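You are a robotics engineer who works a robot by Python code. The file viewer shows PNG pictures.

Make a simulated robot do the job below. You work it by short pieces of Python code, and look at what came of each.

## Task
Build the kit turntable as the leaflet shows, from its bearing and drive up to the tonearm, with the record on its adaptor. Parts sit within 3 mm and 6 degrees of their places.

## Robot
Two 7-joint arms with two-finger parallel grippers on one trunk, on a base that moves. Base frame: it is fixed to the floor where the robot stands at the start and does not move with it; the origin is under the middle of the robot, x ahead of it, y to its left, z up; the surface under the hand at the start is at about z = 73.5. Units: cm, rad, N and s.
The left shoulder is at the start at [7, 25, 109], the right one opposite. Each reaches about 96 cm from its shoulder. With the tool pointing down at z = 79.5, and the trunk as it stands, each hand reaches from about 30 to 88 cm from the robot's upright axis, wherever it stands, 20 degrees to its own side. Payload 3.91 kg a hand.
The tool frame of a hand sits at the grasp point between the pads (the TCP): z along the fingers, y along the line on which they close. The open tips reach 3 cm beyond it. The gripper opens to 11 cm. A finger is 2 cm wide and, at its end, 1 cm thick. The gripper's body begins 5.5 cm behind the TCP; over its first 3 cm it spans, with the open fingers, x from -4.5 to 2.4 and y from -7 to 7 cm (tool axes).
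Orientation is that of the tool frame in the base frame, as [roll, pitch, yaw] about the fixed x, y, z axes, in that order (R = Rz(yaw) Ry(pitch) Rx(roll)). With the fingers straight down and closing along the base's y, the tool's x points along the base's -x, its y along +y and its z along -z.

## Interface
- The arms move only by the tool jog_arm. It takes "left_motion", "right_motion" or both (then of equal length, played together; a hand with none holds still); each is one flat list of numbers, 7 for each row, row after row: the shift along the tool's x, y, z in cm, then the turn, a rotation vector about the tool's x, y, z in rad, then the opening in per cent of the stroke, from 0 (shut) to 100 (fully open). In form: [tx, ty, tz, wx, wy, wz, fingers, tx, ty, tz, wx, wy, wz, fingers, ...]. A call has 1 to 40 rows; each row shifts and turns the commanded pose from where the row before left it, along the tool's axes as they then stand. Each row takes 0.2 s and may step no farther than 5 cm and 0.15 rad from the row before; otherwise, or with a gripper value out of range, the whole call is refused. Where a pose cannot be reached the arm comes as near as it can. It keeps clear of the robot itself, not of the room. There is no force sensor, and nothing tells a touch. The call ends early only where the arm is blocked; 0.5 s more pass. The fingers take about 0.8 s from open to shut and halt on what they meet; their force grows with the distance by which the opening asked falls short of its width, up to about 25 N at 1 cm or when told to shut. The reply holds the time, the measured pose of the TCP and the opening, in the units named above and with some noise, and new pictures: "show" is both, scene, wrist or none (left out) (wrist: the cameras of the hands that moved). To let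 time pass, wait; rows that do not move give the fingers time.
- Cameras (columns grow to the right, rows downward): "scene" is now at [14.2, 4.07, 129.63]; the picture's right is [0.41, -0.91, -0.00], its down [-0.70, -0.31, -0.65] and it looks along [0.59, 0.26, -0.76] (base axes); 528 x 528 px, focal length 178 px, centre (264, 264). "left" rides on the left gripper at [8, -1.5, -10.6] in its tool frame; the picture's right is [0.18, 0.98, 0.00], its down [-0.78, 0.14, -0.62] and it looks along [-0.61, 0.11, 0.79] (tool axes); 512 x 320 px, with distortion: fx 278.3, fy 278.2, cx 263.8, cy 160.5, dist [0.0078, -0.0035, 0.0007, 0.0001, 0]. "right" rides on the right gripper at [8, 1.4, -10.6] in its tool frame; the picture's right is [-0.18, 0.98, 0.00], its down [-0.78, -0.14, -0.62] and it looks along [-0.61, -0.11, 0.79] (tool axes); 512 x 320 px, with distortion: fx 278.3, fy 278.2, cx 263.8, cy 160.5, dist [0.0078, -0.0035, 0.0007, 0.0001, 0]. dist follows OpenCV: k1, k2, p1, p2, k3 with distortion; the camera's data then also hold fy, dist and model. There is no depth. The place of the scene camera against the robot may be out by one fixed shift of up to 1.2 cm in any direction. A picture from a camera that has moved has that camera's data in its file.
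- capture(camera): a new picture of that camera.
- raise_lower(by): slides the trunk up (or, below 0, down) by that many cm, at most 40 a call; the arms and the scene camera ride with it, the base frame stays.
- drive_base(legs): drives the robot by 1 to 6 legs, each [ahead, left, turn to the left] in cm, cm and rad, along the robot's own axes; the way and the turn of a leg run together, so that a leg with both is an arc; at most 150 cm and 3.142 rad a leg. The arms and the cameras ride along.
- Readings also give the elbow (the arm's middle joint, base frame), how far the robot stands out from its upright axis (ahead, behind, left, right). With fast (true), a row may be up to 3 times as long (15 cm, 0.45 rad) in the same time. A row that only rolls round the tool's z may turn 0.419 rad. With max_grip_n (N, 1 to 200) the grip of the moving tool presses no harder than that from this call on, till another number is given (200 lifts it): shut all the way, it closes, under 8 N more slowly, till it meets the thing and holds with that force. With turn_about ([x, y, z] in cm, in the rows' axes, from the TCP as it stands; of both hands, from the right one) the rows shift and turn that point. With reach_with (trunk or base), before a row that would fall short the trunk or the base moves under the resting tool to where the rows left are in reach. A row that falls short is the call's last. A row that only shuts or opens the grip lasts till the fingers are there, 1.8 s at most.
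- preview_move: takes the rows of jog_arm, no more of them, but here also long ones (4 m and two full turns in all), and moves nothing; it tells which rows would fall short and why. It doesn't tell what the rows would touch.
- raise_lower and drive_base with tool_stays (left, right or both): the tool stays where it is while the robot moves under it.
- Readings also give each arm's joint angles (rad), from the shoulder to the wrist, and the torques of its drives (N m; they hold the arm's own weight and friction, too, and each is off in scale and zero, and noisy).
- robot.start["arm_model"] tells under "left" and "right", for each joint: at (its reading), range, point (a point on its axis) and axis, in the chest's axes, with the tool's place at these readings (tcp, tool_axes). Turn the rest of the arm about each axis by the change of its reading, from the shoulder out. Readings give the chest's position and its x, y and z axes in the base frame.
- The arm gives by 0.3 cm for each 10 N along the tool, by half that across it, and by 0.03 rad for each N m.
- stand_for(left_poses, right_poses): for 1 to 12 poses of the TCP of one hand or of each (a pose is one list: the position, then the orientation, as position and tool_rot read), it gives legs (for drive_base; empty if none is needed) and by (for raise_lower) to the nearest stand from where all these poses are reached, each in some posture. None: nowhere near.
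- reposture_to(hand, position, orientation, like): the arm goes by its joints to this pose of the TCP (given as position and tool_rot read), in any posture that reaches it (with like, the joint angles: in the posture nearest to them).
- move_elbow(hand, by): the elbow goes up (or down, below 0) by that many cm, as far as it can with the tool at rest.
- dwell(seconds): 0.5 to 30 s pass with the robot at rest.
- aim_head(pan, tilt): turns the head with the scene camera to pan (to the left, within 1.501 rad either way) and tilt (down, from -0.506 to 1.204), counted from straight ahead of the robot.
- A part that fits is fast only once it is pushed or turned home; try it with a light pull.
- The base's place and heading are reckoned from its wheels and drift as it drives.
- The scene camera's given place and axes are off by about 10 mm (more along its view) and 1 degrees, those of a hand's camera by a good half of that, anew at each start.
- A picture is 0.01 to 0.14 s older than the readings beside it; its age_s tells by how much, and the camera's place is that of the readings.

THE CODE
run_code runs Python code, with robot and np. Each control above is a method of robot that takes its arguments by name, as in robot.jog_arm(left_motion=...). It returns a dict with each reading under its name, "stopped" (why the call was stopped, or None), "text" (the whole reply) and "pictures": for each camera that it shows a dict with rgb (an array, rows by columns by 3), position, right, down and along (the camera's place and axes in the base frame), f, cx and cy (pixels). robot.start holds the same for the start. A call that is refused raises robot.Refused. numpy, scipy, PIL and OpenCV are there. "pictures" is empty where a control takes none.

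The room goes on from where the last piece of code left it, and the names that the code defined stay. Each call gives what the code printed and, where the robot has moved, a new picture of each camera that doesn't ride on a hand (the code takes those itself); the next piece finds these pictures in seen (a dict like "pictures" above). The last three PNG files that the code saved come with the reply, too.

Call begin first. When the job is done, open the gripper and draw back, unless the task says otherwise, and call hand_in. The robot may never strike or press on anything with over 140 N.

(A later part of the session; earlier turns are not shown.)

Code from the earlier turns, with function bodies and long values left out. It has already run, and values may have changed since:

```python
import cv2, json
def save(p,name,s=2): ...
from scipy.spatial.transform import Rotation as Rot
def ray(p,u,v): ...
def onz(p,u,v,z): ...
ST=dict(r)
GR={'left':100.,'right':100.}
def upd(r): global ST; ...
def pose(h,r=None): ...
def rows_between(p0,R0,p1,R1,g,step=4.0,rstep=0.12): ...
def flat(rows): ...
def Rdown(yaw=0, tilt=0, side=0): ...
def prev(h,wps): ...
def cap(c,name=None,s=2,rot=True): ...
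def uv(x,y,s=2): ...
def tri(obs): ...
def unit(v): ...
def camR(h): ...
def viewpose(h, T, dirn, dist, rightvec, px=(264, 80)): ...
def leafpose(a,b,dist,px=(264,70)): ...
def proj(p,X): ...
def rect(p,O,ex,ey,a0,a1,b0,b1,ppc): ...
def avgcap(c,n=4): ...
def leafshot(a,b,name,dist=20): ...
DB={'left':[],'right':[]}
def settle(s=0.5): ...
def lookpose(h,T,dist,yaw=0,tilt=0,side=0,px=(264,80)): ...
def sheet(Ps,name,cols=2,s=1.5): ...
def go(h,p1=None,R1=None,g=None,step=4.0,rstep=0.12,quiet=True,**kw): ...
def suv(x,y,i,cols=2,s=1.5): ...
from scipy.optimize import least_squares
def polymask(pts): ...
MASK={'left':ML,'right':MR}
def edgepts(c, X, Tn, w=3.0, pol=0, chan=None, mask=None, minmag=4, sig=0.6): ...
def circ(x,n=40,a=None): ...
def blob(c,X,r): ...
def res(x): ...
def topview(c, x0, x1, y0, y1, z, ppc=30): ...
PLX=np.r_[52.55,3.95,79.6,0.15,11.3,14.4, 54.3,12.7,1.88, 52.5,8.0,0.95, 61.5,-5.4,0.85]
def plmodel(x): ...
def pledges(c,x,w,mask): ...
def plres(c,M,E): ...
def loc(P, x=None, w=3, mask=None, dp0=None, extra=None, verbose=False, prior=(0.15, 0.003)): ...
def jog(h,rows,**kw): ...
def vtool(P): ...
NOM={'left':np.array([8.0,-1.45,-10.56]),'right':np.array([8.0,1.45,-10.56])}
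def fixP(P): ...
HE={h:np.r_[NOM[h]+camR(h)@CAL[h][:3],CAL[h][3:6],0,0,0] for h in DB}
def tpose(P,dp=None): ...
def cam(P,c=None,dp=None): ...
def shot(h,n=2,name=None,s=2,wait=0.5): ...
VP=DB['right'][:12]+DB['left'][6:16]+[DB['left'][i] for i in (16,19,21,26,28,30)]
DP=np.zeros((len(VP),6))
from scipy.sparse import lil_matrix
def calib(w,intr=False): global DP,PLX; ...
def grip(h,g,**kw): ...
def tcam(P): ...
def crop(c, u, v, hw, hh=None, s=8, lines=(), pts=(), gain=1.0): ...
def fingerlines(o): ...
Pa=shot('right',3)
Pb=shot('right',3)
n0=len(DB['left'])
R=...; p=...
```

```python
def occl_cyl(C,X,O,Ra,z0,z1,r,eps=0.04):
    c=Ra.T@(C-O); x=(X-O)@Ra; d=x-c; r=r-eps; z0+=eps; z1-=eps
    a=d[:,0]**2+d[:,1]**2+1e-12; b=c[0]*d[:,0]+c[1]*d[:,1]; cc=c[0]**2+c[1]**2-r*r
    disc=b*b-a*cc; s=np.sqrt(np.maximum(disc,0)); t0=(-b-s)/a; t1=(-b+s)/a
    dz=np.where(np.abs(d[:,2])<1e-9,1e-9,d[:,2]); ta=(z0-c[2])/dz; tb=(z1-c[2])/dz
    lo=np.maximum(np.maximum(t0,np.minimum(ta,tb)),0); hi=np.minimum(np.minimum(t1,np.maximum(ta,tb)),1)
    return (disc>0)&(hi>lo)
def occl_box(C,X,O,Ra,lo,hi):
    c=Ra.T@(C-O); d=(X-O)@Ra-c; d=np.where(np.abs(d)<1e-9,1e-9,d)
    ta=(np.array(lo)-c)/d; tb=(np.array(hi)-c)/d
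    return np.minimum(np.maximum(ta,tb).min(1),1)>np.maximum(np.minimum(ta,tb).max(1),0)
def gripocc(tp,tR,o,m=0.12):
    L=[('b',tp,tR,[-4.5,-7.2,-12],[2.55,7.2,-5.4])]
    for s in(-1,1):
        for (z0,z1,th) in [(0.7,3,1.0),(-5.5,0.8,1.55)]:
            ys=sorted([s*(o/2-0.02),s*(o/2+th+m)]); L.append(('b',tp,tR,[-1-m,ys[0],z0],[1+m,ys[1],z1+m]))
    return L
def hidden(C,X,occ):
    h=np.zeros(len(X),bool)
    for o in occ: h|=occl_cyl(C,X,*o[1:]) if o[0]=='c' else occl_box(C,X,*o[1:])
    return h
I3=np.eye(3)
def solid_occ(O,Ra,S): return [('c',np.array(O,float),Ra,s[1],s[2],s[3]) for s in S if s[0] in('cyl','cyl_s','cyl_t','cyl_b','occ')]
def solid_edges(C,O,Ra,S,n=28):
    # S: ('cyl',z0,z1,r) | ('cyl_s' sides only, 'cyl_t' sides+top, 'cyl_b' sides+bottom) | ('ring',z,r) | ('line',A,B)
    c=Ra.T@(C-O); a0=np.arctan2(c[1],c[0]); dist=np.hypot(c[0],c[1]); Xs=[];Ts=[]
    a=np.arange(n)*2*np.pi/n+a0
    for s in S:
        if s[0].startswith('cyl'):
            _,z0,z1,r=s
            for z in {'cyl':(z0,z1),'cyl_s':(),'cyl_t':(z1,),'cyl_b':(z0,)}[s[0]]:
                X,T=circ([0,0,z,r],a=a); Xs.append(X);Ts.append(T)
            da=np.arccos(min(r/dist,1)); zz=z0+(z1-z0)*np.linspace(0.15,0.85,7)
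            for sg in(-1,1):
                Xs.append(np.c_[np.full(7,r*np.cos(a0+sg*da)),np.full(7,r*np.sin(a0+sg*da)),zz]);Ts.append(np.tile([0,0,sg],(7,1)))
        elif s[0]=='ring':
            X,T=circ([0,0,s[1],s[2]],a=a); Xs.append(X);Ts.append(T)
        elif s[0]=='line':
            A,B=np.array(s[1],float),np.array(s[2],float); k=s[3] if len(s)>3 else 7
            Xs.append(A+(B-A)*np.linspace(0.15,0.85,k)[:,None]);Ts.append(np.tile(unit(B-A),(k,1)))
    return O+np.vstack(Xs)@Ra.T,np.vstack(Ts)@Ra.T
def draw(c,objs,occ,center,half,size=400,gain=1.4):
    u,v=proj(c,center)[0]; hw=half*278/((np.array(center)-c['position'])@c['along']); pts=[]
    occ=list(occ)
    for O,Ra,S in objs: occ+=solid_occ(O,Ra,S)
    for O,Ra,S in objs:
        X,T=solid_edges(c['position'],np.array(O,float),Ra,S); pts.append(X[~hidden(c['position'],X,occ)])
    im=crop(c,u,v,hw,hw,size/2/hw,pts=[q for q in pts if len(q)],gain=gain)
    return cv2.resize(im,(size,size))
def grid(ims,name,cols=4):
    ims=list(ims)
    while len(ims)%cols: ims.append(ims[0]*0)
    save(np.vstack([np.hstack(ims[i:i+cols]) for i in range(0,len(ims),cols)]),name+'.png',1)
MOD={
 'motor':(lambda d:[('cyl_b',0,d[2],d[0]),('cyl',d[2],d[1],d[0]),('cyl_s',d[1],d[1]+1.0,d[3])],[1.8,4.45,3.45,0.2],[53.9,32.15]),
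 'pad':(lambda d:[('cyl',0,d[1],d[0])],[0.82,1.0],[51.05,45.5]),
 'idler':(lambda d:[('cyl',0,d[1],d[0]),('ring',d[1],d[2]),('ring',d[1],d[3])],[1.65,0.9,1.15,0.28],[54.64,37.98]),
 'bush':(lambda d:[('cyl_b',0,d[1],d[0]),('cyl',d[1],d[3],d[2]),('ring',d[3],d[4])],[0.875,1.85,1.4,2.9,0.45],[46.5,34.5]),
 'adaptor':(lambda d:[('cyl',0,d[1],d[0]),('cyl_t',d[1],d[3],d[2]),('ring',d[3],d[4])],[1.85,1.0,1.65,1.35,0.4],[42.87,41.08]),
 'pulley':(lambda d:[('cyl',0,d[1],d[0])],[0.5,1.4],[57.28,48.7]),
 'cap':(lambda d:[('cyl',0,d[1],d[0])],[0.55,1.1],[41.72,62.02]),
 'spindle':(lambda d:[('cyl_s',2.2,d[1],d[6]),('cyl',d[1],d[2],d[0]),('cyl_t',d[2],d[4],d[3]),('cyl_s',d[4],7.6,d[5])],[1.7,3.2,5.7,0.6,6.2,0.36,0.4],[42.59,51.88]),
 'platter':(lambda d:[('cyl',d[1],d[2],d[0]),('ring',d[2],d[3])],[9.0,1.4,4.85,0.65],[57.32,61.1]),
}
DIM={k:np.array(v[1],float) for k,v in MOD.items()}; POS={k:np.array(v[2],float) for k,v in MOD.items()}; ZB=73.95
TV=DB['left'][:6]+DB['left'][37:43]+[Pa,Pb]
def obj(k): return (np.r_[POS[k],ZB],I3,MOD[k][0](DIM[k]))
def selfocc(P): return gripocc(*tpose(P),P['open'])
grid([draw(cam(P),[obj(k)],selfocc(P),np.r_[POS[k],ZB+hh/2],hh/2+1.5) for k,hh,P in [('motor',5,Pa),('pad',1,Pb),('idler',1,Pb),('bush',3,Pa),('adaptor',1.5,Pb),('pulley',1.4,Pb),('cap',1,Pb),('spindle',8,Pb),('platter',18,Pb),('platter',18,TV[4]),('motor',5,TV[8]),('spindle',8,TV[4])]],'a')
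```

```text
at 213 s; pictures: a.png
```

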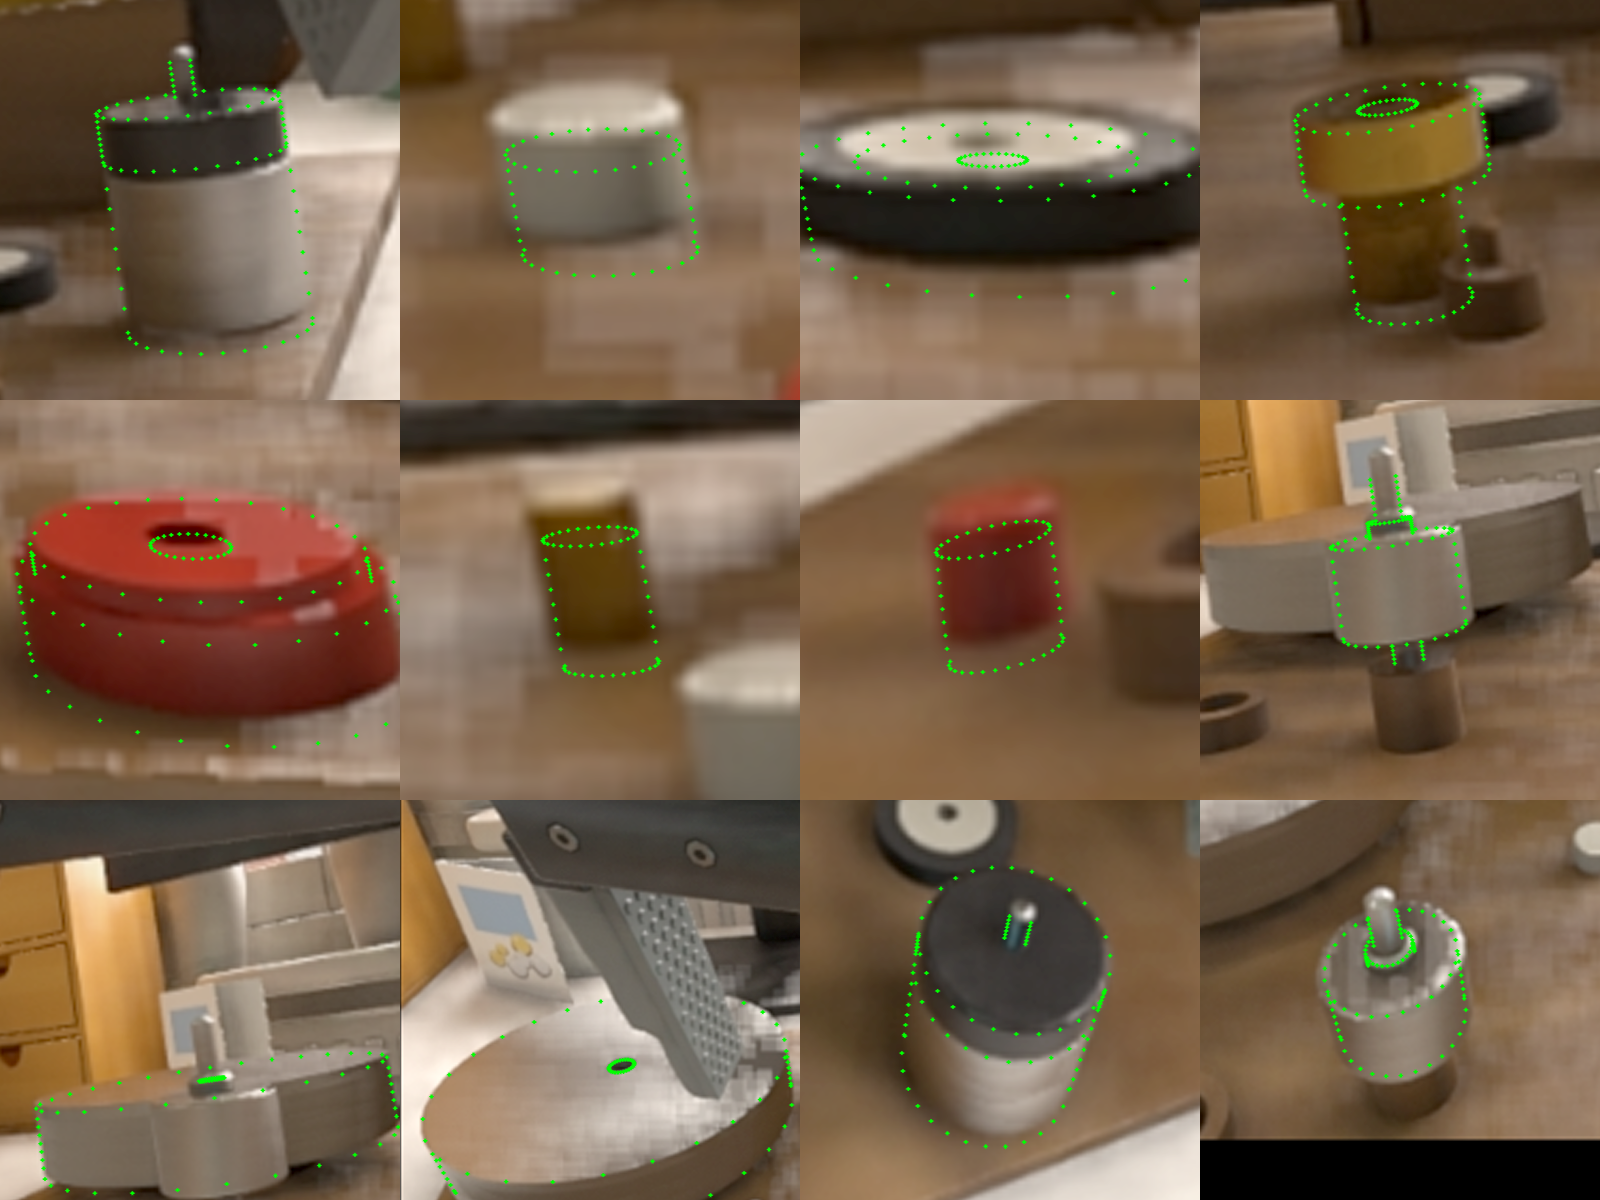

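```python
def rob(r,s=0.3): return np.sign(r)*np.sqrt(s*s*np.log1p(r*r/s/s))
ZB=74.15
for k,d in dict(motor=[1.75,4.25,3.2,0.2],pad=[0.82,0.95],idler=[1.65,0.75,1.15,0.28],bush=[0.875,1.7,1.4,2.7,0.45],adaptor=[1.85,0.9,1.65,1.2,0.4],pulley=[0.5,1.35],cap=[0.55,1.0],spindle=[1.75,3.05,5.55,0.6,6.0,0.36,0.4],platter=[9,1.3,4.65,0.65]).items(): DIM[k]=np.array(d,float)
def trayfit(views,keys,w,fixz=False,fixdim=()):
    global ZB
    for P in views: P.setdefault('dp',np.zeros(6))
    EE={}
    allocc=sum([solid_occ(*obj(k)) for k in keys],[])
    for i,P in enumerate(views):
        c=cam(P)
        for k in keys:
            X,T=solid_edges(c['position'],*obj(k)); vis=np.where(~hidden(c['position'],X,allocc+selfocc(P)))[0]
            if len(vis)<4: continue
            e=edgepts(c,X[vis],T[vis],w,minmag=5)
            if len(e[0])>3: EE[i,k]=(vis[e[0]],e[1],e[2],np.minimum(e[3]/20,1))
    sl={};n=1
    for k in keys: sl[k]=slice(n,n+2+len(DIM[k])); n=sl[k].stop
    x0=np.r_[ZB,np.concatenate([np.r_[POS[k],DIM[k]] for k in keys]),np.concatenate([P['dp'][:3] for P in views])]
    def res(x):
        dp=x[n:].reshape(-1,3); C=[cam(P,None,np.r_[dp[i],0,0,0]) for i,P in enumerate(views)]; r=[]
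        for (i,k),e in EE.items():
            y=x[sl[k]]; X,T=solid_edges(C[i]['position'],np.r_[y[:2],x[0]],I3,MOD[k][0](y[2:]))
            r.append(rob(np.sum((proj(C[i],X[e[0]])-e[1])*e[2],1))*e[3])
        pw=np.full(n,0.3); pw[0]=1e3 if fixz else 0.3
        return np.r_[np.concatenate(r),dp.ravel()/0.05*0.5,(x[:n]-x0[:n])*pw]
    nr=len(res(x0)); Sp=lil_matrix((nr,len(x0))); r0=0
    for (i,k),e in EE.items():
        m=len(e[0]); Sp[r0:r0+m,0]=1; Sp[r0:r0+m,sl[k]]=1; Sp[r0:r0+m,n+3*i:n+3*i+3]=1; r0+=m
    for j in range(len(x0)-n): Sp[r0+j,n+j]=1
    for j in range(n): Sp[r0+len(x0)-n+j,j]=1
    o=least_squares(res,x0,jac_sparsity=Sp,max_nfev=25,tr_options=dict(atol=1e-10,btol=1e-10))
    ZB=o.x[0]
    for k in keys: POS[k]=o.x[sl[k]][:2].copy(); DIM[k]=o.x[sl[k]][2:].copy()
    for i,P in enumerate(views): P['dp']=np.r_[o.x[n+3*i:n+3*i+3],0,0,0]
    print('ZB',ZB,'med',np.median(np.abs(o.fun[:r0])),'dp',o.x[n:].std())
KL=list(MOD)
for w in (3,2.5,2,1.5): trayfit(TV,KL,w)
for k in KL: print(k,POS[k],DIM[k])
print(np.array([P['dp'][:3] for P in TV]).T*10)
grid([draw(cam(P),[obj(k)],selfocc(P),np.r_[POS[k],ZB+hh/2],half) for k,hh,half,P in [('motor',5,4,Pa),('pad',1,2,Pb),('idler',1,2.5,Pb),('bush',3,3,Pa),('adaptor',1.5,2.5,Pb),('pulley',1.4,2,Pb),('cap',1,2,Pb),('spindle',8,5,Pb),('platter',4,11,Pb),('platter',4,11,TV[4]),('motor',5,4,TV[8]),('spindle',8,5,TV[4])]],'a')
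```

```text
ZB 74.21367446753761 med 0.15881998857582158 dp 0.0473453174094637
ZB 74.21180826318526 med 0.13373744054385367 dp 0.0476495931650682
ZB 74.21296188071922 med 0.12474981311791522 dp 0.04736674549249053
ZB 74.21331669965977 med 0.11634459237179326 dp 0.047367700350801775
motor [53.946 32.145] [1.772 4.093 3.019 0.182]
pad [51.042 45.518] [0.868 1.042]
idler [54.638 38.042] [1.805 0.759 1.223 0.253]
bush [46.517 34.574] [0.869 1.772 1.405 2.763 0.419]
adaptor [42.883 41.115] [1.851 0.82  1.611 1.16  0.372]
pulley [57.157 48.723] [0.59  1.404]
cap [41.681 61.979] [0.627 1.099]
spindle [42.626 51.902] [1.887 3.002 5.593 0.673 5.993 0.338 0.421]
platter [57.241 61.058] [9.041 1.371 4.762 0.712]
[[ 0.669  0.737 -0.048 -0.363  0.352  0.318 -0.31  -0.054 -0.26   0.377 -0.073 -0.896  0.061 -0.509]
 [ 0.237  0.6   -0.847  0.213  0.264  0.908 -0.113 -0.684 -0.753 -0.255  0.895 -0.546  0.077  0.005]
 [ 0.598  0.292 -0.287 -0.182  0.348  0.49  -0.548 -0.032 -0.097 -0.944  0.351  0.162  0.172 -0.321]]
at 213 s; pictures: a.png
```

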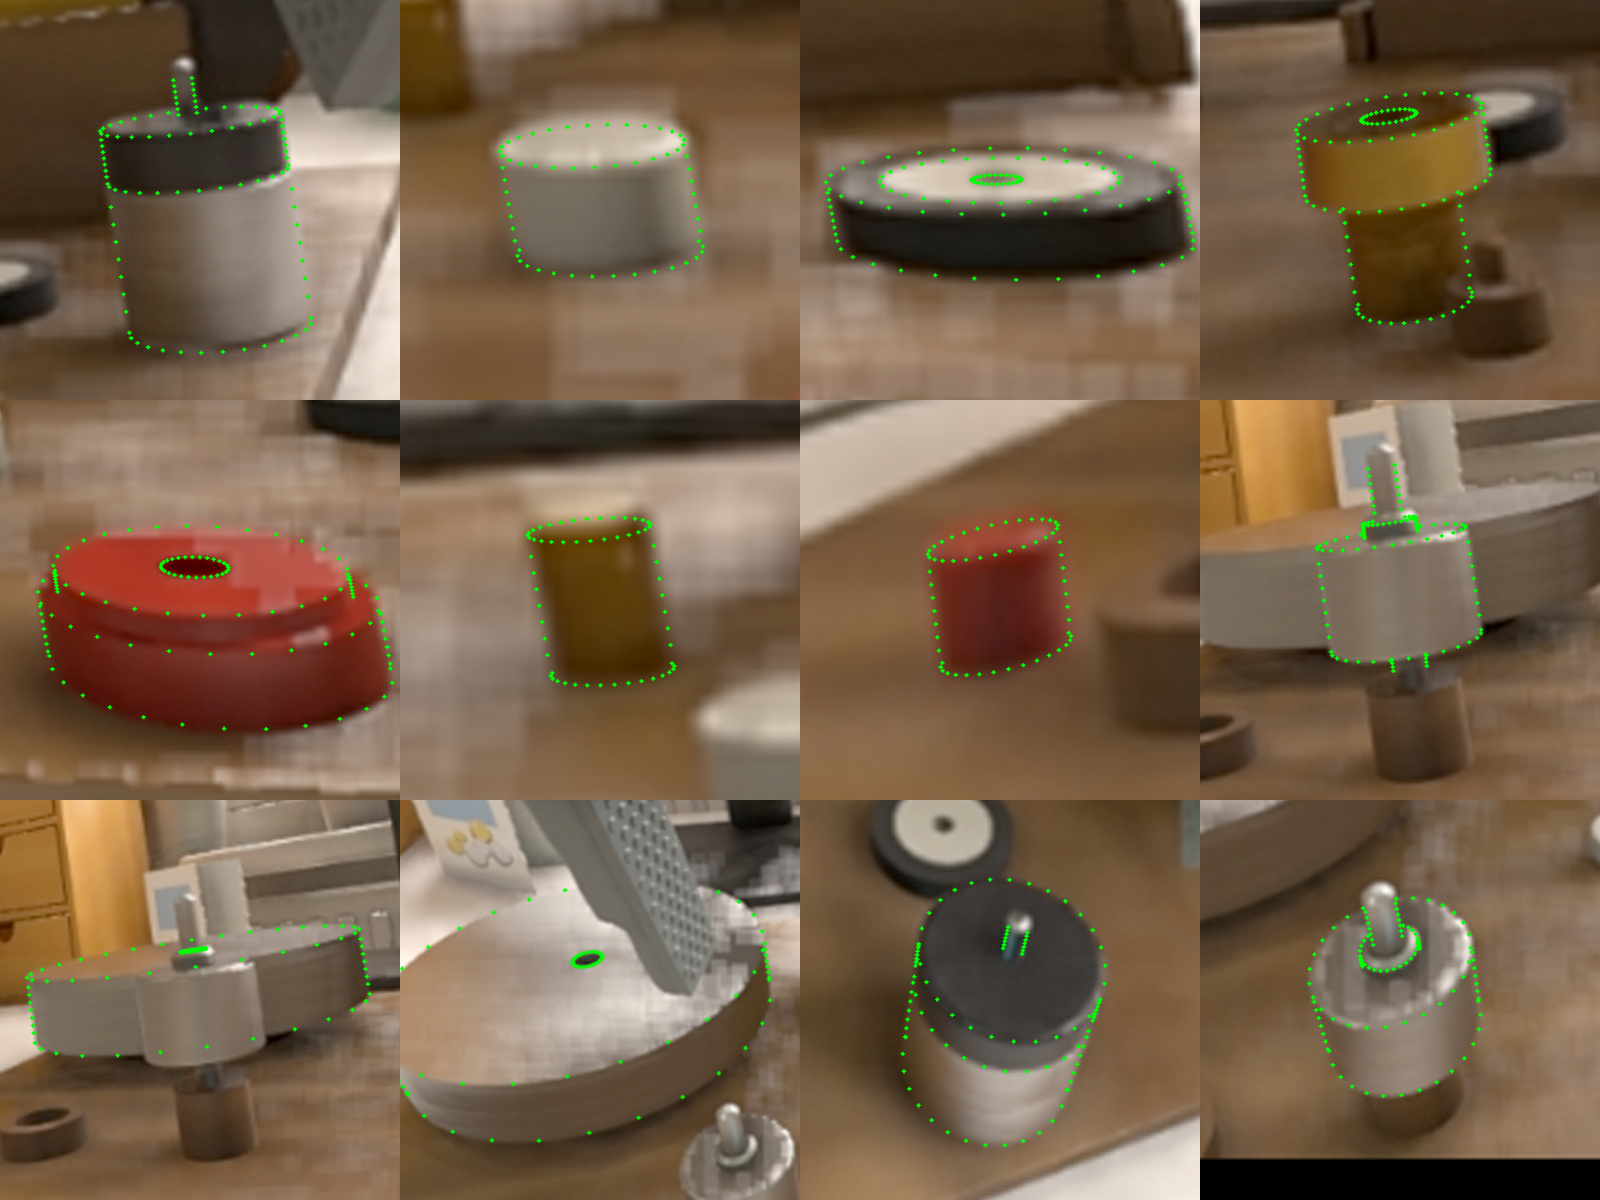

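```python
for P,d in zip(VP,DP): P['dp']=d.copy()
def fitobj(views,f,x0,w=(3,2,1.5),occ=(),prior=None,useself=True,minmag=5,chan=None):
    # f(x)->(O,Ra,S); views: list of pictures
    x=np.array(x0,float); x0=x.copy(); C=[cam(P) for P in views]
    for ww in w:
        EE=[]
        for P,c in zip(views,C):
            ob=f(x); X,T=solid_edges(c['position'],*ob)
            vis=np.where(~hidden(c['position'],X,solid_occ(*ob)+list(occ)+(selfocc(P) if useself else [])))[0]
            if len(vis)<2: EE.append(None); continue
            e=edgepts(c,X[vis],T[vis],ww,minmag=minmag,chan=chan); EE.append((vis[e[0]],e[1],e[2],np.minimum(e[3]/20,1)) if len(e[0]) else None)
        def res(x):
            r=[]; ob=f(x)
            for c,e in zip(C,EE):
                if e is None: continue
                X,T=solid_edges(c['position'],*ob); r.append(np.sum((proj(c,X[e[0]])-e[1])*e[2],1))
            return np.concatenate(r)
        W=np.concatenate([e[3] for e in EE if e is not None]); pr=np.full(len(x),1.0) if prior is None else np.array(prior,float)
        o=least_squares(lambda x:np.r_[rob(res(x),max(0.3,ww/4))*W,0.4*(x-x0)/pr],x); x=o.x
    sd=0.4*np.sqrt(np.diag(np.linalg.inv(o.jac.T@o.jac)))
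    fitobj.info=dict(med=float(np.median(np.abs(res(x)))),n=[0 if e is None else len(e[0]) for e in EE],sd=sd)
    return x
ZP=PLX[2]
fpost=lambda x:(np.r_[x[:2],ZP],I3,[('cyl',0,x[3],x[2]),('cyl_t',x[3],x[5],x[4])])
fpin=lambda x:(np.r_[x[:2],ZP],I3,[('cyl',0,x[3],x[2])])
L=DB['left']
print(tri([(cam(L[6+i]),*suv(*q,i)) for i,q in [(3,(1037,620)),(4,(247,845)),(6,(281,1111)),(7,(1126,1084)),(8,(253,1473)),(9,(1001,1535))]]))
print(tri([(cam(L[6+i]),*suv(*q,i)) for i,q in [(1,(1376,236)),(3,(1422,526))]]+[(cam(DB['right'][8]),*suv(234,402,2))]))
print(tri([(cam(L[12]),*suv(101,1225,6)),(cam(DB['right'][9]),*suv(1447,603,3)),(cam(DB['right'][8]),*suv(443,370,2))]))
```

```text
(array([52.728, 14.658, 82.311]), array([0.07 , 0.051, 0.005, 0.048, 0.045, 0.089]))
(array([44.123, -2.502, 80.54 ]), array([0.067, 0.02 , 0.086]))
(array([41.013, 14.619, 80.416]), array([0.045, 0.05 , 0.06 ]))
at 213 s; pictures: none, as the robot has not moved
```

```python
def vis_in(P,X,m=20):
    u,v=proj(cam(P),X)[0]; return m<u<511-m and m<v<200 and MASK[P['h']][int(v),int(u)]==0
POST=fitobj(VP,fpost,[52.73,14.66,0.45,1.4,0.25,2.7]); print(POST,fitobj.info)
PIN1=fitobj([P for P in VP if vis_in(P,[41,14.6,80],8)],fpin,[41.0,14.62,0.3,0.9]); print(PIN1,fitobj.info)
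PIN2=fitobj([P for P in VP if vis_in(P,[44.1,-2.5,80],8)],fpin,[44.12,-2.5,0.3,0.9]); print(PIN2,fitobj.info)
ims=[draw(cam(P),[fpost(POST)],[],np.r_[POST[:2],ZP+1.4],2.5) for P in (L[9],L[14],L[15],DB['right'][8])]
ims+=[draw(cam(P),[fpin(x)],[],np.r_[x[:2],ZP+.5],2) for P,x in ((L[9],PIN2),(L[12],PIN1),(DB['right'][8],PIN1),(DB['right'][8],PIN2))]
for P,j in [(L[8],0),(L[11],0),(L[11],1),(L[8],1)]:
    hx=PLX[6+3*j:9+3*j]; c=cam(P); u,v=proj(c,np.r_[hx[:2],ZP])[0]
    ims.append(crop(c,u,v,25,25,8,[circ([hx[0],hx[1],ZP-dz,hx[2]],a=np.linspace(0,6.283,60))[0] for dz in (0,2,3,4)],gain=2.5))
grid(ims,'a')
```

```text
[52.614 14.627  0.438  1.51   0.235  3.009] {'med': 0.21956908757738336, 'n': [79, 75, 78, 30, 41, 82, 35, 77, 73, 59, 85, 79, 77, 82, 76, 83, 76, 87, 81, 71, 78, 88, 85, 75, 73, 79, 80, 77], 'sd': array([0.002, 0.002, 0.002, 0.008, 0.002, 0.006])}
[41.119 14.578  0.172  0.986] {'med': 0.27090699824205244, 'n': [41, 58, 60, 54, 41, 57], 'sd': array([0.006, 0.005, 0.004, 0.011])}
[44.088 -2.52   0.296  1.073] {'med': 0.1665051907919337, 'n': [51, 0, 44, 60, 61], 'sd': array([0.004, 0.008, 0.004, 0.017])}
at 213 s; pictures: a.png
```

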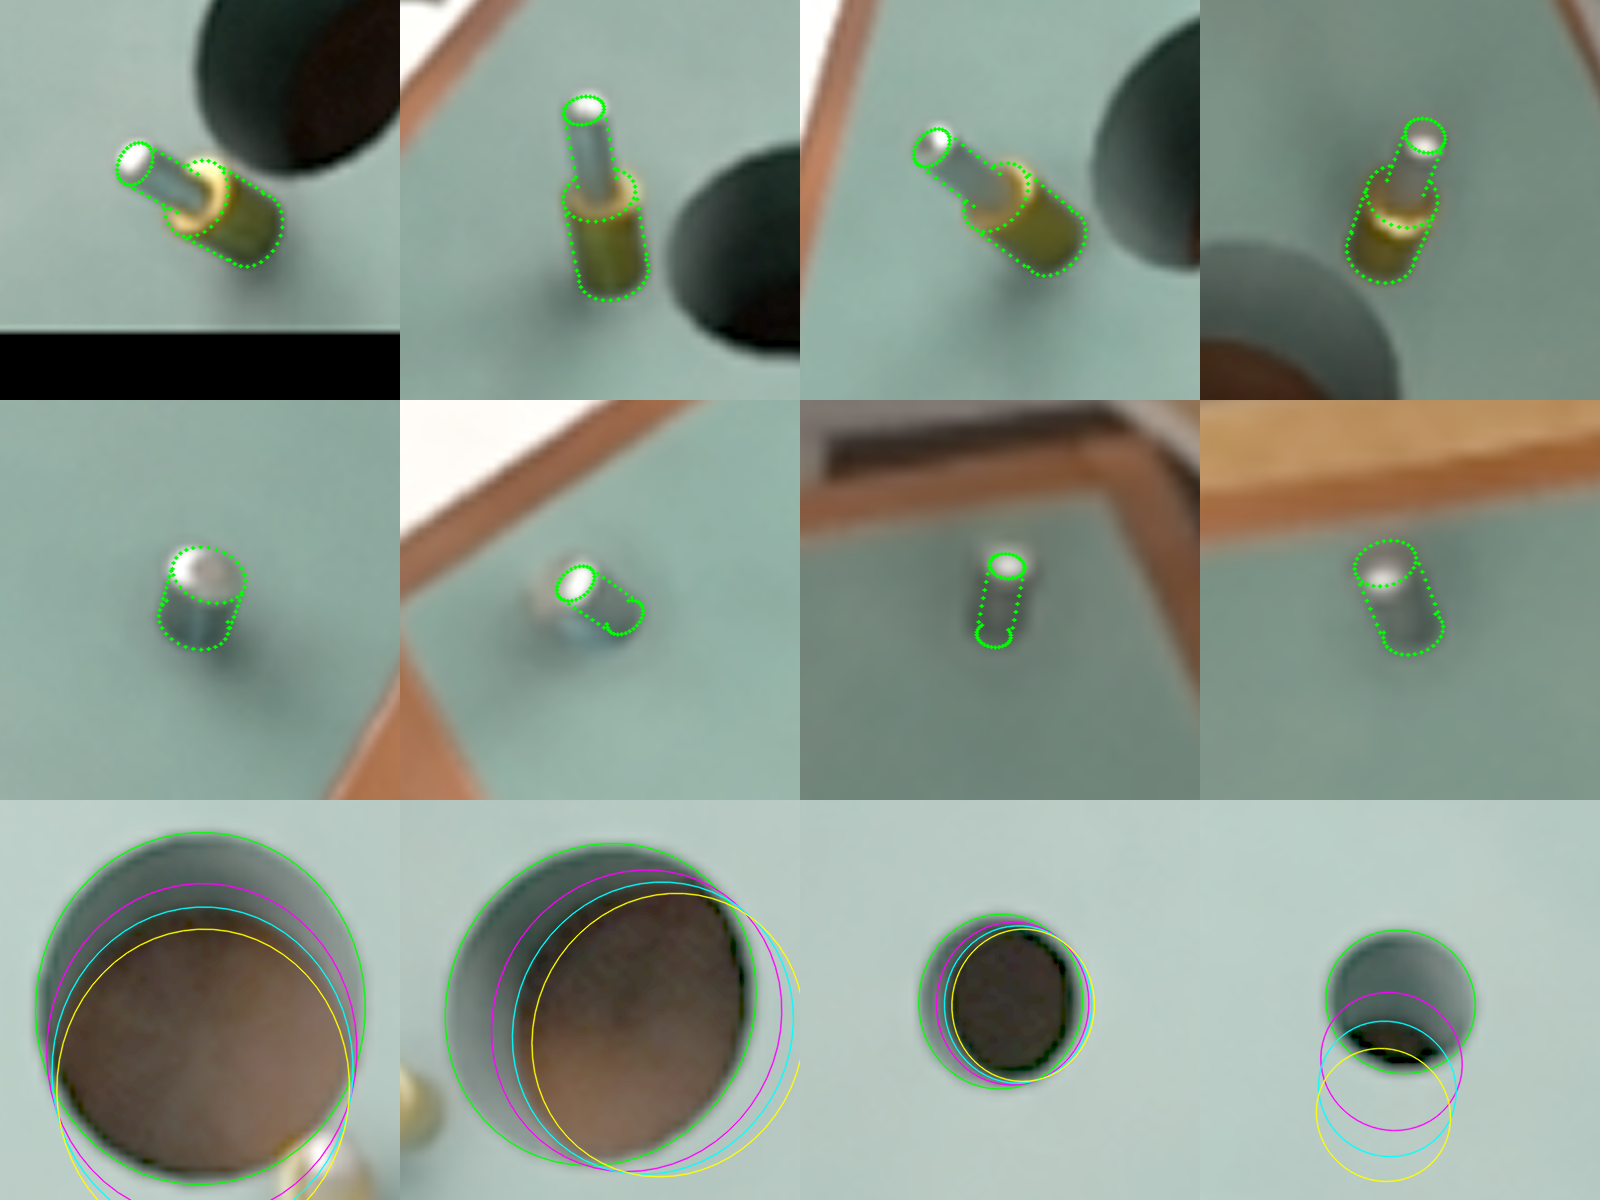

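```python
PIN1=fitobj([P for P in VP if vis_in(P,[41,14.6,80],8)],fpin,[41.05,14.62,0.3,1.07],w=(1.5,1.2),prior=[1,1,0.003,0.01]); print(PIN1,fitobj.info)
def wpos(h):
    # averaged position estimate
    p,R=pose(h); c=robot.capture(camera=h)['pictures'][h]
    return 0.5*(p+c['position']-R@NOM[h]),R
def mv(h,d=(0,0,0),R1=None,g=None,step=2.0,**kw):
    # relative move in base axes
    p,R=pose(h)
    if g is not None: GR[h]=float(g)
    return jog(h,rows_between(np.zeros(3),R,np.array(d,float),R if R1 is None else R1,GR[h],step,0.1),**kw)
def fine(h,p1,R1,tol=0.09,n=3):
    for i in range(n+1):
        settle(); p,R=wpos(h); e=np.array(p1)-p; er=np.linalg.norm(Rot.from_matrix(R.T@R1).as_rotvec())
        if (np.linalg.norm(e)<tol*1.5 and er<0.003) or i==n: break
        mv(h,e*0.8,R1)
    print('fine',h,p,'err',(-e*10).round(1),'mm %.1f mrad'%(er*1e3),i)
def pct(w): return w/11*100
go('left',[52,36,92],Rdown(-0.9))
p,R=lookpose('right',[54,12,81],27,1.25,0.85); print(p,p+R@HE['right'][:3],p+R@[0,0,3])
prev('right',[([50,-8,96],Rdown(0.9,0.5)),(p,R)])
```

```text
[40.997 14.605  0.297  1.061] {'med': 0.192501640640857, 'n': [46, 38, 45, 40, 27, 46], 'sd': array([0.006, 0.006, 0.003, 0.008])}
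[49.846  0.63  89.16 ] [ 44.08  -12.449  90.504] [50.556  2.769 87.18 ]
right hand would fall short: row 6, 7 (row 6: joint 7 at its end (1 is at the shoulder); short by 3.2 cm and 0.157 rad; another posture of the arm reaches the last pose; with reach_with the robot looks for a place from which the rows are in reach)
at 214 s; pictures: scene
```

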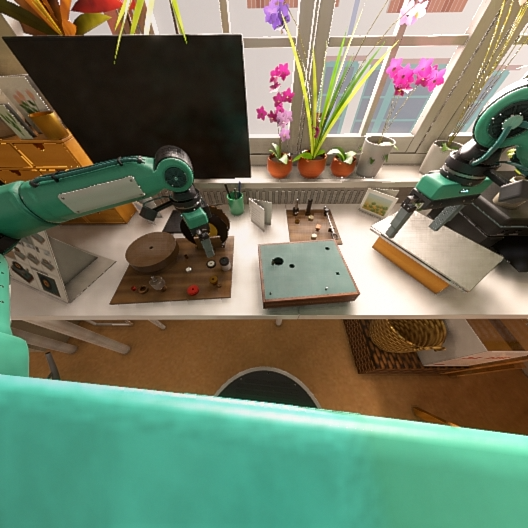

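```python
AM=robot.start['arm_model']
def fk(h,q,chest=None):
    m=AM[h]; R=np.eye(3); t=np.zeros(3); pts=[]; ax=[]
    for i in range(7):
        a=unit(m['axis'][i]); p=np.array(m['point'][i]); pts.append(R@p+t); ax.append(R@a)
        Q=Rot.from_rotvec(a*(q[i]-m['at'][i])).as_matrix(); t=R@(p-Q@p)+t; R=R@Q
    Rc=np.array(ST['chest axes']).T; pc=np.array(ST['chest position'] if chest is None else chest)
    T=np.array(m['tool_axes']).T; U,_,Vt=np.linalg.svd(T); T=U@Vt
    return Rc@(R@np.array(m['tcp'])+t)+pc,Rc@R@T,np.array(pts)@Rc.T+pc,np.array(ax)@Rc.T
for h in ('left','right'):
    p,R,pts,ax=fk(h,ST[h+'_joint angles']); print(p-pose(h)[0],Rot.from_matrix(R.T@pose(h)[1]).as_rotvec(),pts[3]-ST[h+'_elbow'])
def iks(h,p1,R1,n=25,chest=None,seed=0,show=True):
    rg=np.array(AM[h]['range']); rs=np.random.RandomState(seed); out=[]
    mid=rg.mean(1); hw=(rg[:,1]-rg[:,0])/2
    def f(q):
        p,R,_,_=fk(h,q,chest); return np.r_[(p-p1)/10,Rot.from_matrix(R@R1.T).as_rotvec()*2,0.03*((q-mid)/hw)**4]
    for i in range(n):
        q0=np.clip(ST[h+'_joint angles'],rg[:,0]+.01,rg[:,1]-.01) if i==0 else rs.uniform(rg[:,0],rg[:,1])
        o=least_squares(f,q0,bounds=(rg[:,0],rg[:,1]),max_nfev=60)
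        if np.linalg.norm(o.fun[:6])<0.01 and not any(np.abs(o.x-q).max()<0.4 for q in out): out.append(o.x)
    if show:
        for q in out: print('  ',q.round(2),'margin %.2f'%np.min(np.minimum(q-rg[:,0],rg[:,1]-q)),'elbow',fk(h,q,chest)[2][3].round(0))
    return out
print(ST['right_joint angles'])
for yaw in (0.9,1.25,1.6):
    p,R=lookpose('right',[54,12,81],27,yaw,0.85); print(yaw,p); iks('right',p,R,12)
```

```text
[-0.267 -0.066  0.19 ] [0.006 0.002 0.001] [-0.007  0.011  0.159]
[-0.358 -0.259  0.21 ] [0.    0.005 0.   ] [ 0.014 -0.373 -0.454]
[1.723, 1.079, -1.393, 1.993, -1.368, 1.819, -2.498]
0.9 [46.199  2.744 89.16 ]
   [ 1.42  1.01 -1.64  2.42 -2.32  0.8  -2.38] margin 0.10 elbow [ 30. -45. 105.]
   [ 0.97  0.96 -1.13  2.42  0.89 -1.01  0.53] margin 0.10 elbow [ 28. -44.  95.]
   [ 0.54  0.73 -0.64  2.42  0.89 -1.31  0.27] margin 0.10 elbow [ 24. -38.  83.]
   [-1.09  2.32  0.78  2.42 -2.66  0.52 -1.8 ] margin 0.07 elbow [ 33. -40. 120.]
1.25 [49.846  0.63  89.16 ]
   [ 0.67  0.84 -0.68  2.19 -1.77  1.16  2.9 ] margin 0.11 elbow [ 25. -41.  87.]
   [ 0.94  0.99 -1.03  2.19  1.45 -0.92 -0.2 ] margin 0.32 elbow [ 27. -44.  95.]
   [ 0.63  0.8  -0.61  2.19  1.35 -1.21 -0.26] margin 0.32 elbow [ 25. -40.  86.]
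   [-0.86  2.47  0.45  2.19 -2.34 -0.11 -2.28] margin 0.09 elbow [ 32. -36. 128.]
1.6 [53.996 -0.105 89.16 ]
   [ 1.46  0.95 -1.6   1.91 -1.03  0.85  2.23] margin 0.60 elbow [ 32. -43. 105.]
   [ 0.96  0.86 -0.95  1.91  1.81 -1.17 -0.76] margin 0.60 elbow [ 30. -41.  93.]
   [-0.92  2.57  0.45  1.91 -2.86 -0.55 -1.96] margin 0.00 elbow [ 35. -33. 127.]
at 214 s; pictures: none, as the robot has not moved
```

```python
def roll(h,a,step=0.35):
    n=int(np.ceil(abs(a)/step)); return jog(h,[[0,0,0,0,0,a/n,GR[h]]]*n)
roll('right',2*np.pi-1.3); print(ST['right_joint angles'],ST['right_tool_rot'])
OBS=lookpose('right',[54,12,81],27,1.6,0.85)
go('right',[54,-6,96],Rdown(1.6,0.5)); go('right',*OBS); print(ST['right_joint angles'],ST['right_elbow'])
P=shot('right',2,'a',3)
R=Rdown(-0.9); go('left',np.r_[POS['motor'],86],R,g=pct(5.6)); fine('left',np.r_[POS['motor'],84],R)
Q=shot('left',2,'b',2)
```

```text
[1.932, 1.08, -1.653, 1.993, -1.316, 1.717, 2.463] [3.136, -0.001, -1.539]
[1.398, 0.956, -1.534, 1.922, -1.08, 0.871, 2.257] [31.48, -42.94, 104.39]
fine left [53.814 32.114 84.011] err [-1.3 -0.3  0.1] mm 10.8 mrad 3
at 226 s; pictures: scene, a.png, b.png
```

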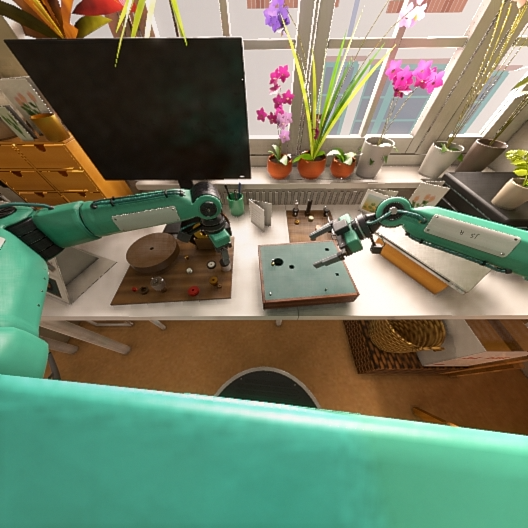

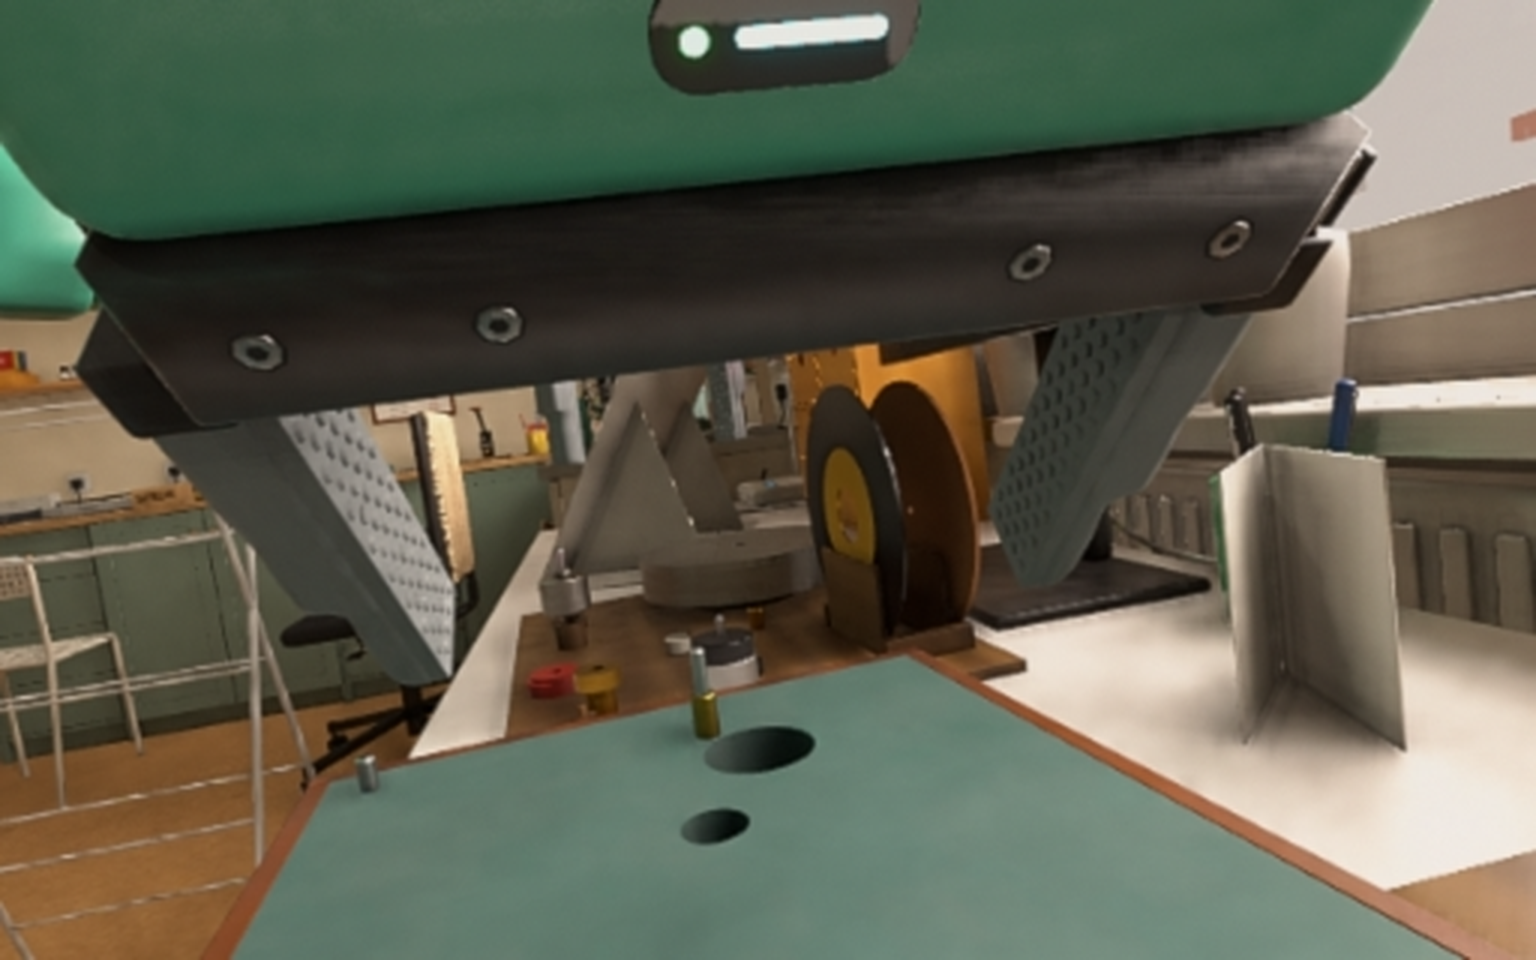

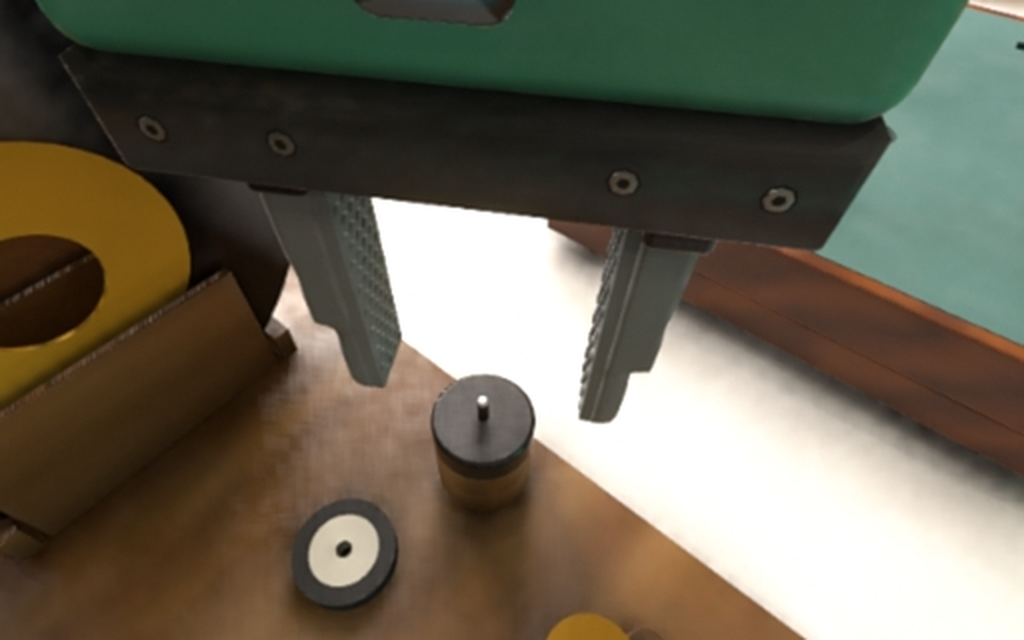

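```python
def cuv(x,y,s=3.2,r0=110): return 511-((x+.5)/s-.5),319-((y+.5)/s-.5+r0)
print(tri([(cam(Pa),*cuv(880,152)),(cam(Pb),*cuv(1295,135)),(cam(L[38]),*suv(827,111,1)),(cam(L[41]),*suv(665,840,4))]))
def rerr(h,R1): return 1e3*Rot.from_matrix(pose(h)[1]@R1.T).as_rotvec()
print(rerr('left',R),ST['left_joint angles'])
for i in range(2):
    jog('left',[[0,0,0,0,0,0,GR['left']]]*3); print('zero',rerr('left',R),pose('left')[0])
for i in range(3):
    mv('left',(0,0,0),R); print('corr',rerr('left',R),pose('left')[0],ST['left_joint angles']); settle(); print('   ',rerr('left',R))
```

```text
(array([63.858, 40.879, 82.953]), array([0.064, 0.062, 0.075, 0.049]))
[-7.515  6.288 -4.602] [1.417, 0.785, -1.525, 1.93, 1.452, -1.545, 0.241]
zero [-7.515  6.288 -4.602] [53.82 32.08 84.08]
zero [-7.515  6.288 -4.602] [53.82 32.08 84.08]
corr [ 2.227 -2.819 -4.593] [53.8  32.09 84.04] [1.419, 0.782, -1.531, 1.934, 1.44, -1.546, 0.25]
    [ 3.796 -1.58  -4.596]
corr [ 3.962 -0.155  5.403] [53.78 32.11 83.97] [1.419, 0.784, -1.529, 1.934, 1.442, -1.548, 0.257]
    [ 3.962 -0.155  5.403]
corr [-3.339 -0.625  4.405] [53.98 32.16 83.96] [1.417, 0.785, -1.525, 1.932, 1.445, -1.543, 0.251]
    [-6.149 -0.307  4.398]
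at 230 s; pictures: scene
```

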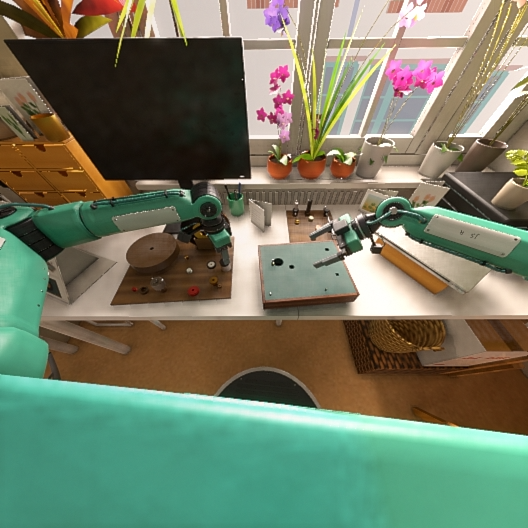

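```python
CMD={h:list(pose(h)) for h in ('left','right')}
CMD['left'][1]=R.copy()
def resync(h): CMD[h]=list(pose(h))
def jog2(rowsd,blend=0.25,**kw):
    r=upd(robot.jog_arm(**{h+'_motion':flat(rows) for h,rows in rowsd.items()},**kw))
    odd=[l for l in r['text'].split('\n') if not l.startswith(('left_','right_','chest','head','stands','robot x','trunk travel','t: ','at ','left joints allow','right joints allow'))]
    bad=r['stopped'] or 'short' in r['text']
    if bad or odd: print('!!',r['stopped'],odd)
    for h,rows in rowsd.items():
        p,R=CMD[h]
        for w in rows: p=p+R@np.array(w[:3]); R=R@Rot.from_rotvec(w[3:6]).as_matrix()
        GR[h]=rows[-1][6]
        pm,Rm=pose(h)
        if bad: CMD[h]=[pm,Rm]
        else:
            if np.linalg.norm(pm-p)>0.6: print('!! off by',h,pm-p)
            CMD[h]=[p+blend*(pm-p),Rot.from_rotvec(blend*Rot.from_matrix(Rm@R.T).as_rotvec()).as_matrix()@R]
    r['bad']=bool(bad)
    return r
def jog(h,rows,**kw): return jog2({h:rows},**kw)
def go(h,p1=None,R1=None,g=None,step=3.5,rstep=0.12,quiet=True,**kw):
    p,R=CMD[h]
    p1=p if p1 is None else np.array(p1,float); R1=R if R1 is None else R1
    rows=rows_between(p,R,p1,R1,GR[h] if g is None else float(g),step,rstep)
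    for i in range(0,len(rows),40):
        r=jog(h,rows[i:i+40],**kw)
        if r['bad']: raise RuntimeError('move fell short: %s %s'%(pose(h)[0],ST[h+'_joint angles']))
    if not quiet: print(h,'at',pose(h)[0],'err mm',((pose(h)[0]-p1)*10).round(1),'rot',rerr(h,R1).round(0),'open',ST[h+'_opening'])
    return r
def mv(h,d=(0,0,0),R1=None,g=None,step=2.0,**kw):
    kw.setdefault('blend',0)
    return go(h,CMD[h][0]+np.array(d,float),R1,g,step,**kw)
def fine(h,p1,R1,tol=0.12,n=2,**kw):
    go(h,p1,R1,**kw)
    for i in range(n+1):
        settle(); p,R=wpos(h); e=np.array(p1)-p
        if np.linalg.norm(e)<tol or i==n: break
        mv(h,e*0.7)
    print('fine',h,p,'err',(-e*10).round(1),'mm; rot',rerr(h,R1).round(0),i)
R=Rdown(-0.1)
fine('left',np.r_[POS['motor'],84],R)
mv('left',[0,0,-2.2],step=1.2)
P=shot('left',2)
def objat(k,x): 
    Ra=I3 if len(x)<5 else Rot.from_rotvec([x[3],x[4],0]).as_matrix()
    return (np.array(x[:3],float),Ra,MOD[k][0](DIM[k]))
def relfit(P,k,x0=None):
    x=fitobj([P],lambda x:objat(k,x),np.r_[POS[k],ZB] if x0 is None else x0,prior=[.2,.2,.05]); tp,tR=tpose(P)
    print(k,'seen at',x,'rel to TCP (mm)',((x-tp)*10).round(1),fitobj.info['med']); return x
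x=relfit(P,'motor')
grid([draw(cam(P),[objat('motor',x)],selfocc(P),x+[0,0,3],4.5,600)],'a',1)
```

```text
fine left [53.893 32.206 84.083] err [-0.5  0.6  0.8] mm; rot [-1. -2.  0.] 0
motor seen at [53.755 32.247 74.221] rel to TCP (mm) [ -0.3   1.1 -74.6] 0.26129420824511307
at 234 s; pictures: scene, a.png
```

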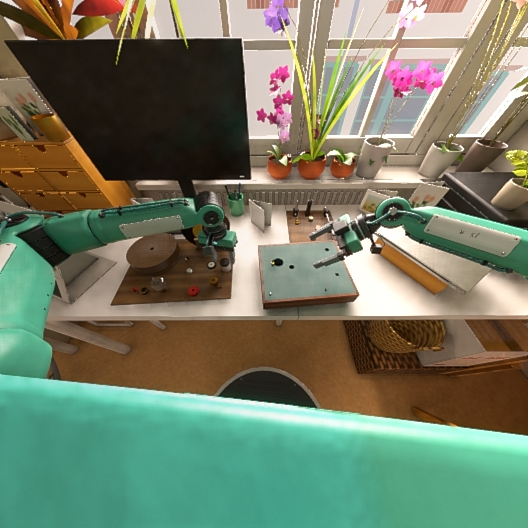

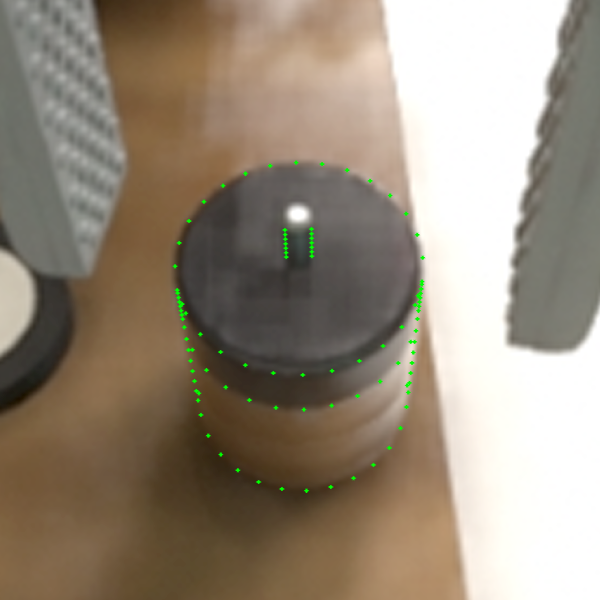

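```python
def grip(h,g,**kw):
    jog(h,[[0,0,0,0,0,0,g]],blend=0,**kw); return ST[h+'_opening']
def close(h,f=20,soft=6):
    a=grip(h,0,max_grip_n=soft); settle(0.6); a=ST[h+'_opening']
    b=grip(h,0,max_grip_n=f); settle(0.5); print('closed',a,ST[h+'_opening'])
mv('left',[0,0.08,-1.3],g=pct(4.6),step=0.7)
close('left')
P=shot('left',2); x=relfit(P,'motor'); im1=draw(cam(P),[objat('motor',x)],selfocc(P),x+[0,0,3],4.5,600)
mv('left',[0,0,3],step=1); 
P=shot('left',2); x=relfit(P,'motor',x+[0,0,3]); im2=draw(cam(P),[objat('motor',x)],selfocc(P),x+[0,0,3],4.5,600)
grid([im1,im2],'a',2); print(ST['left_opening'])
```

```text
closed 3.54 3.48
motor seen at [53.878 32.182 74.238] rel to TCP (mm) [  0.3  -0.1 -62.4] 0.18430095434239635
motor seen at [53.988 32.118 77.277] rel to TCP (mm) [  0.4  -0.1 -62.7] 0.2505553872625512
3.48
at 240 s; pictures: scene, a.png
```

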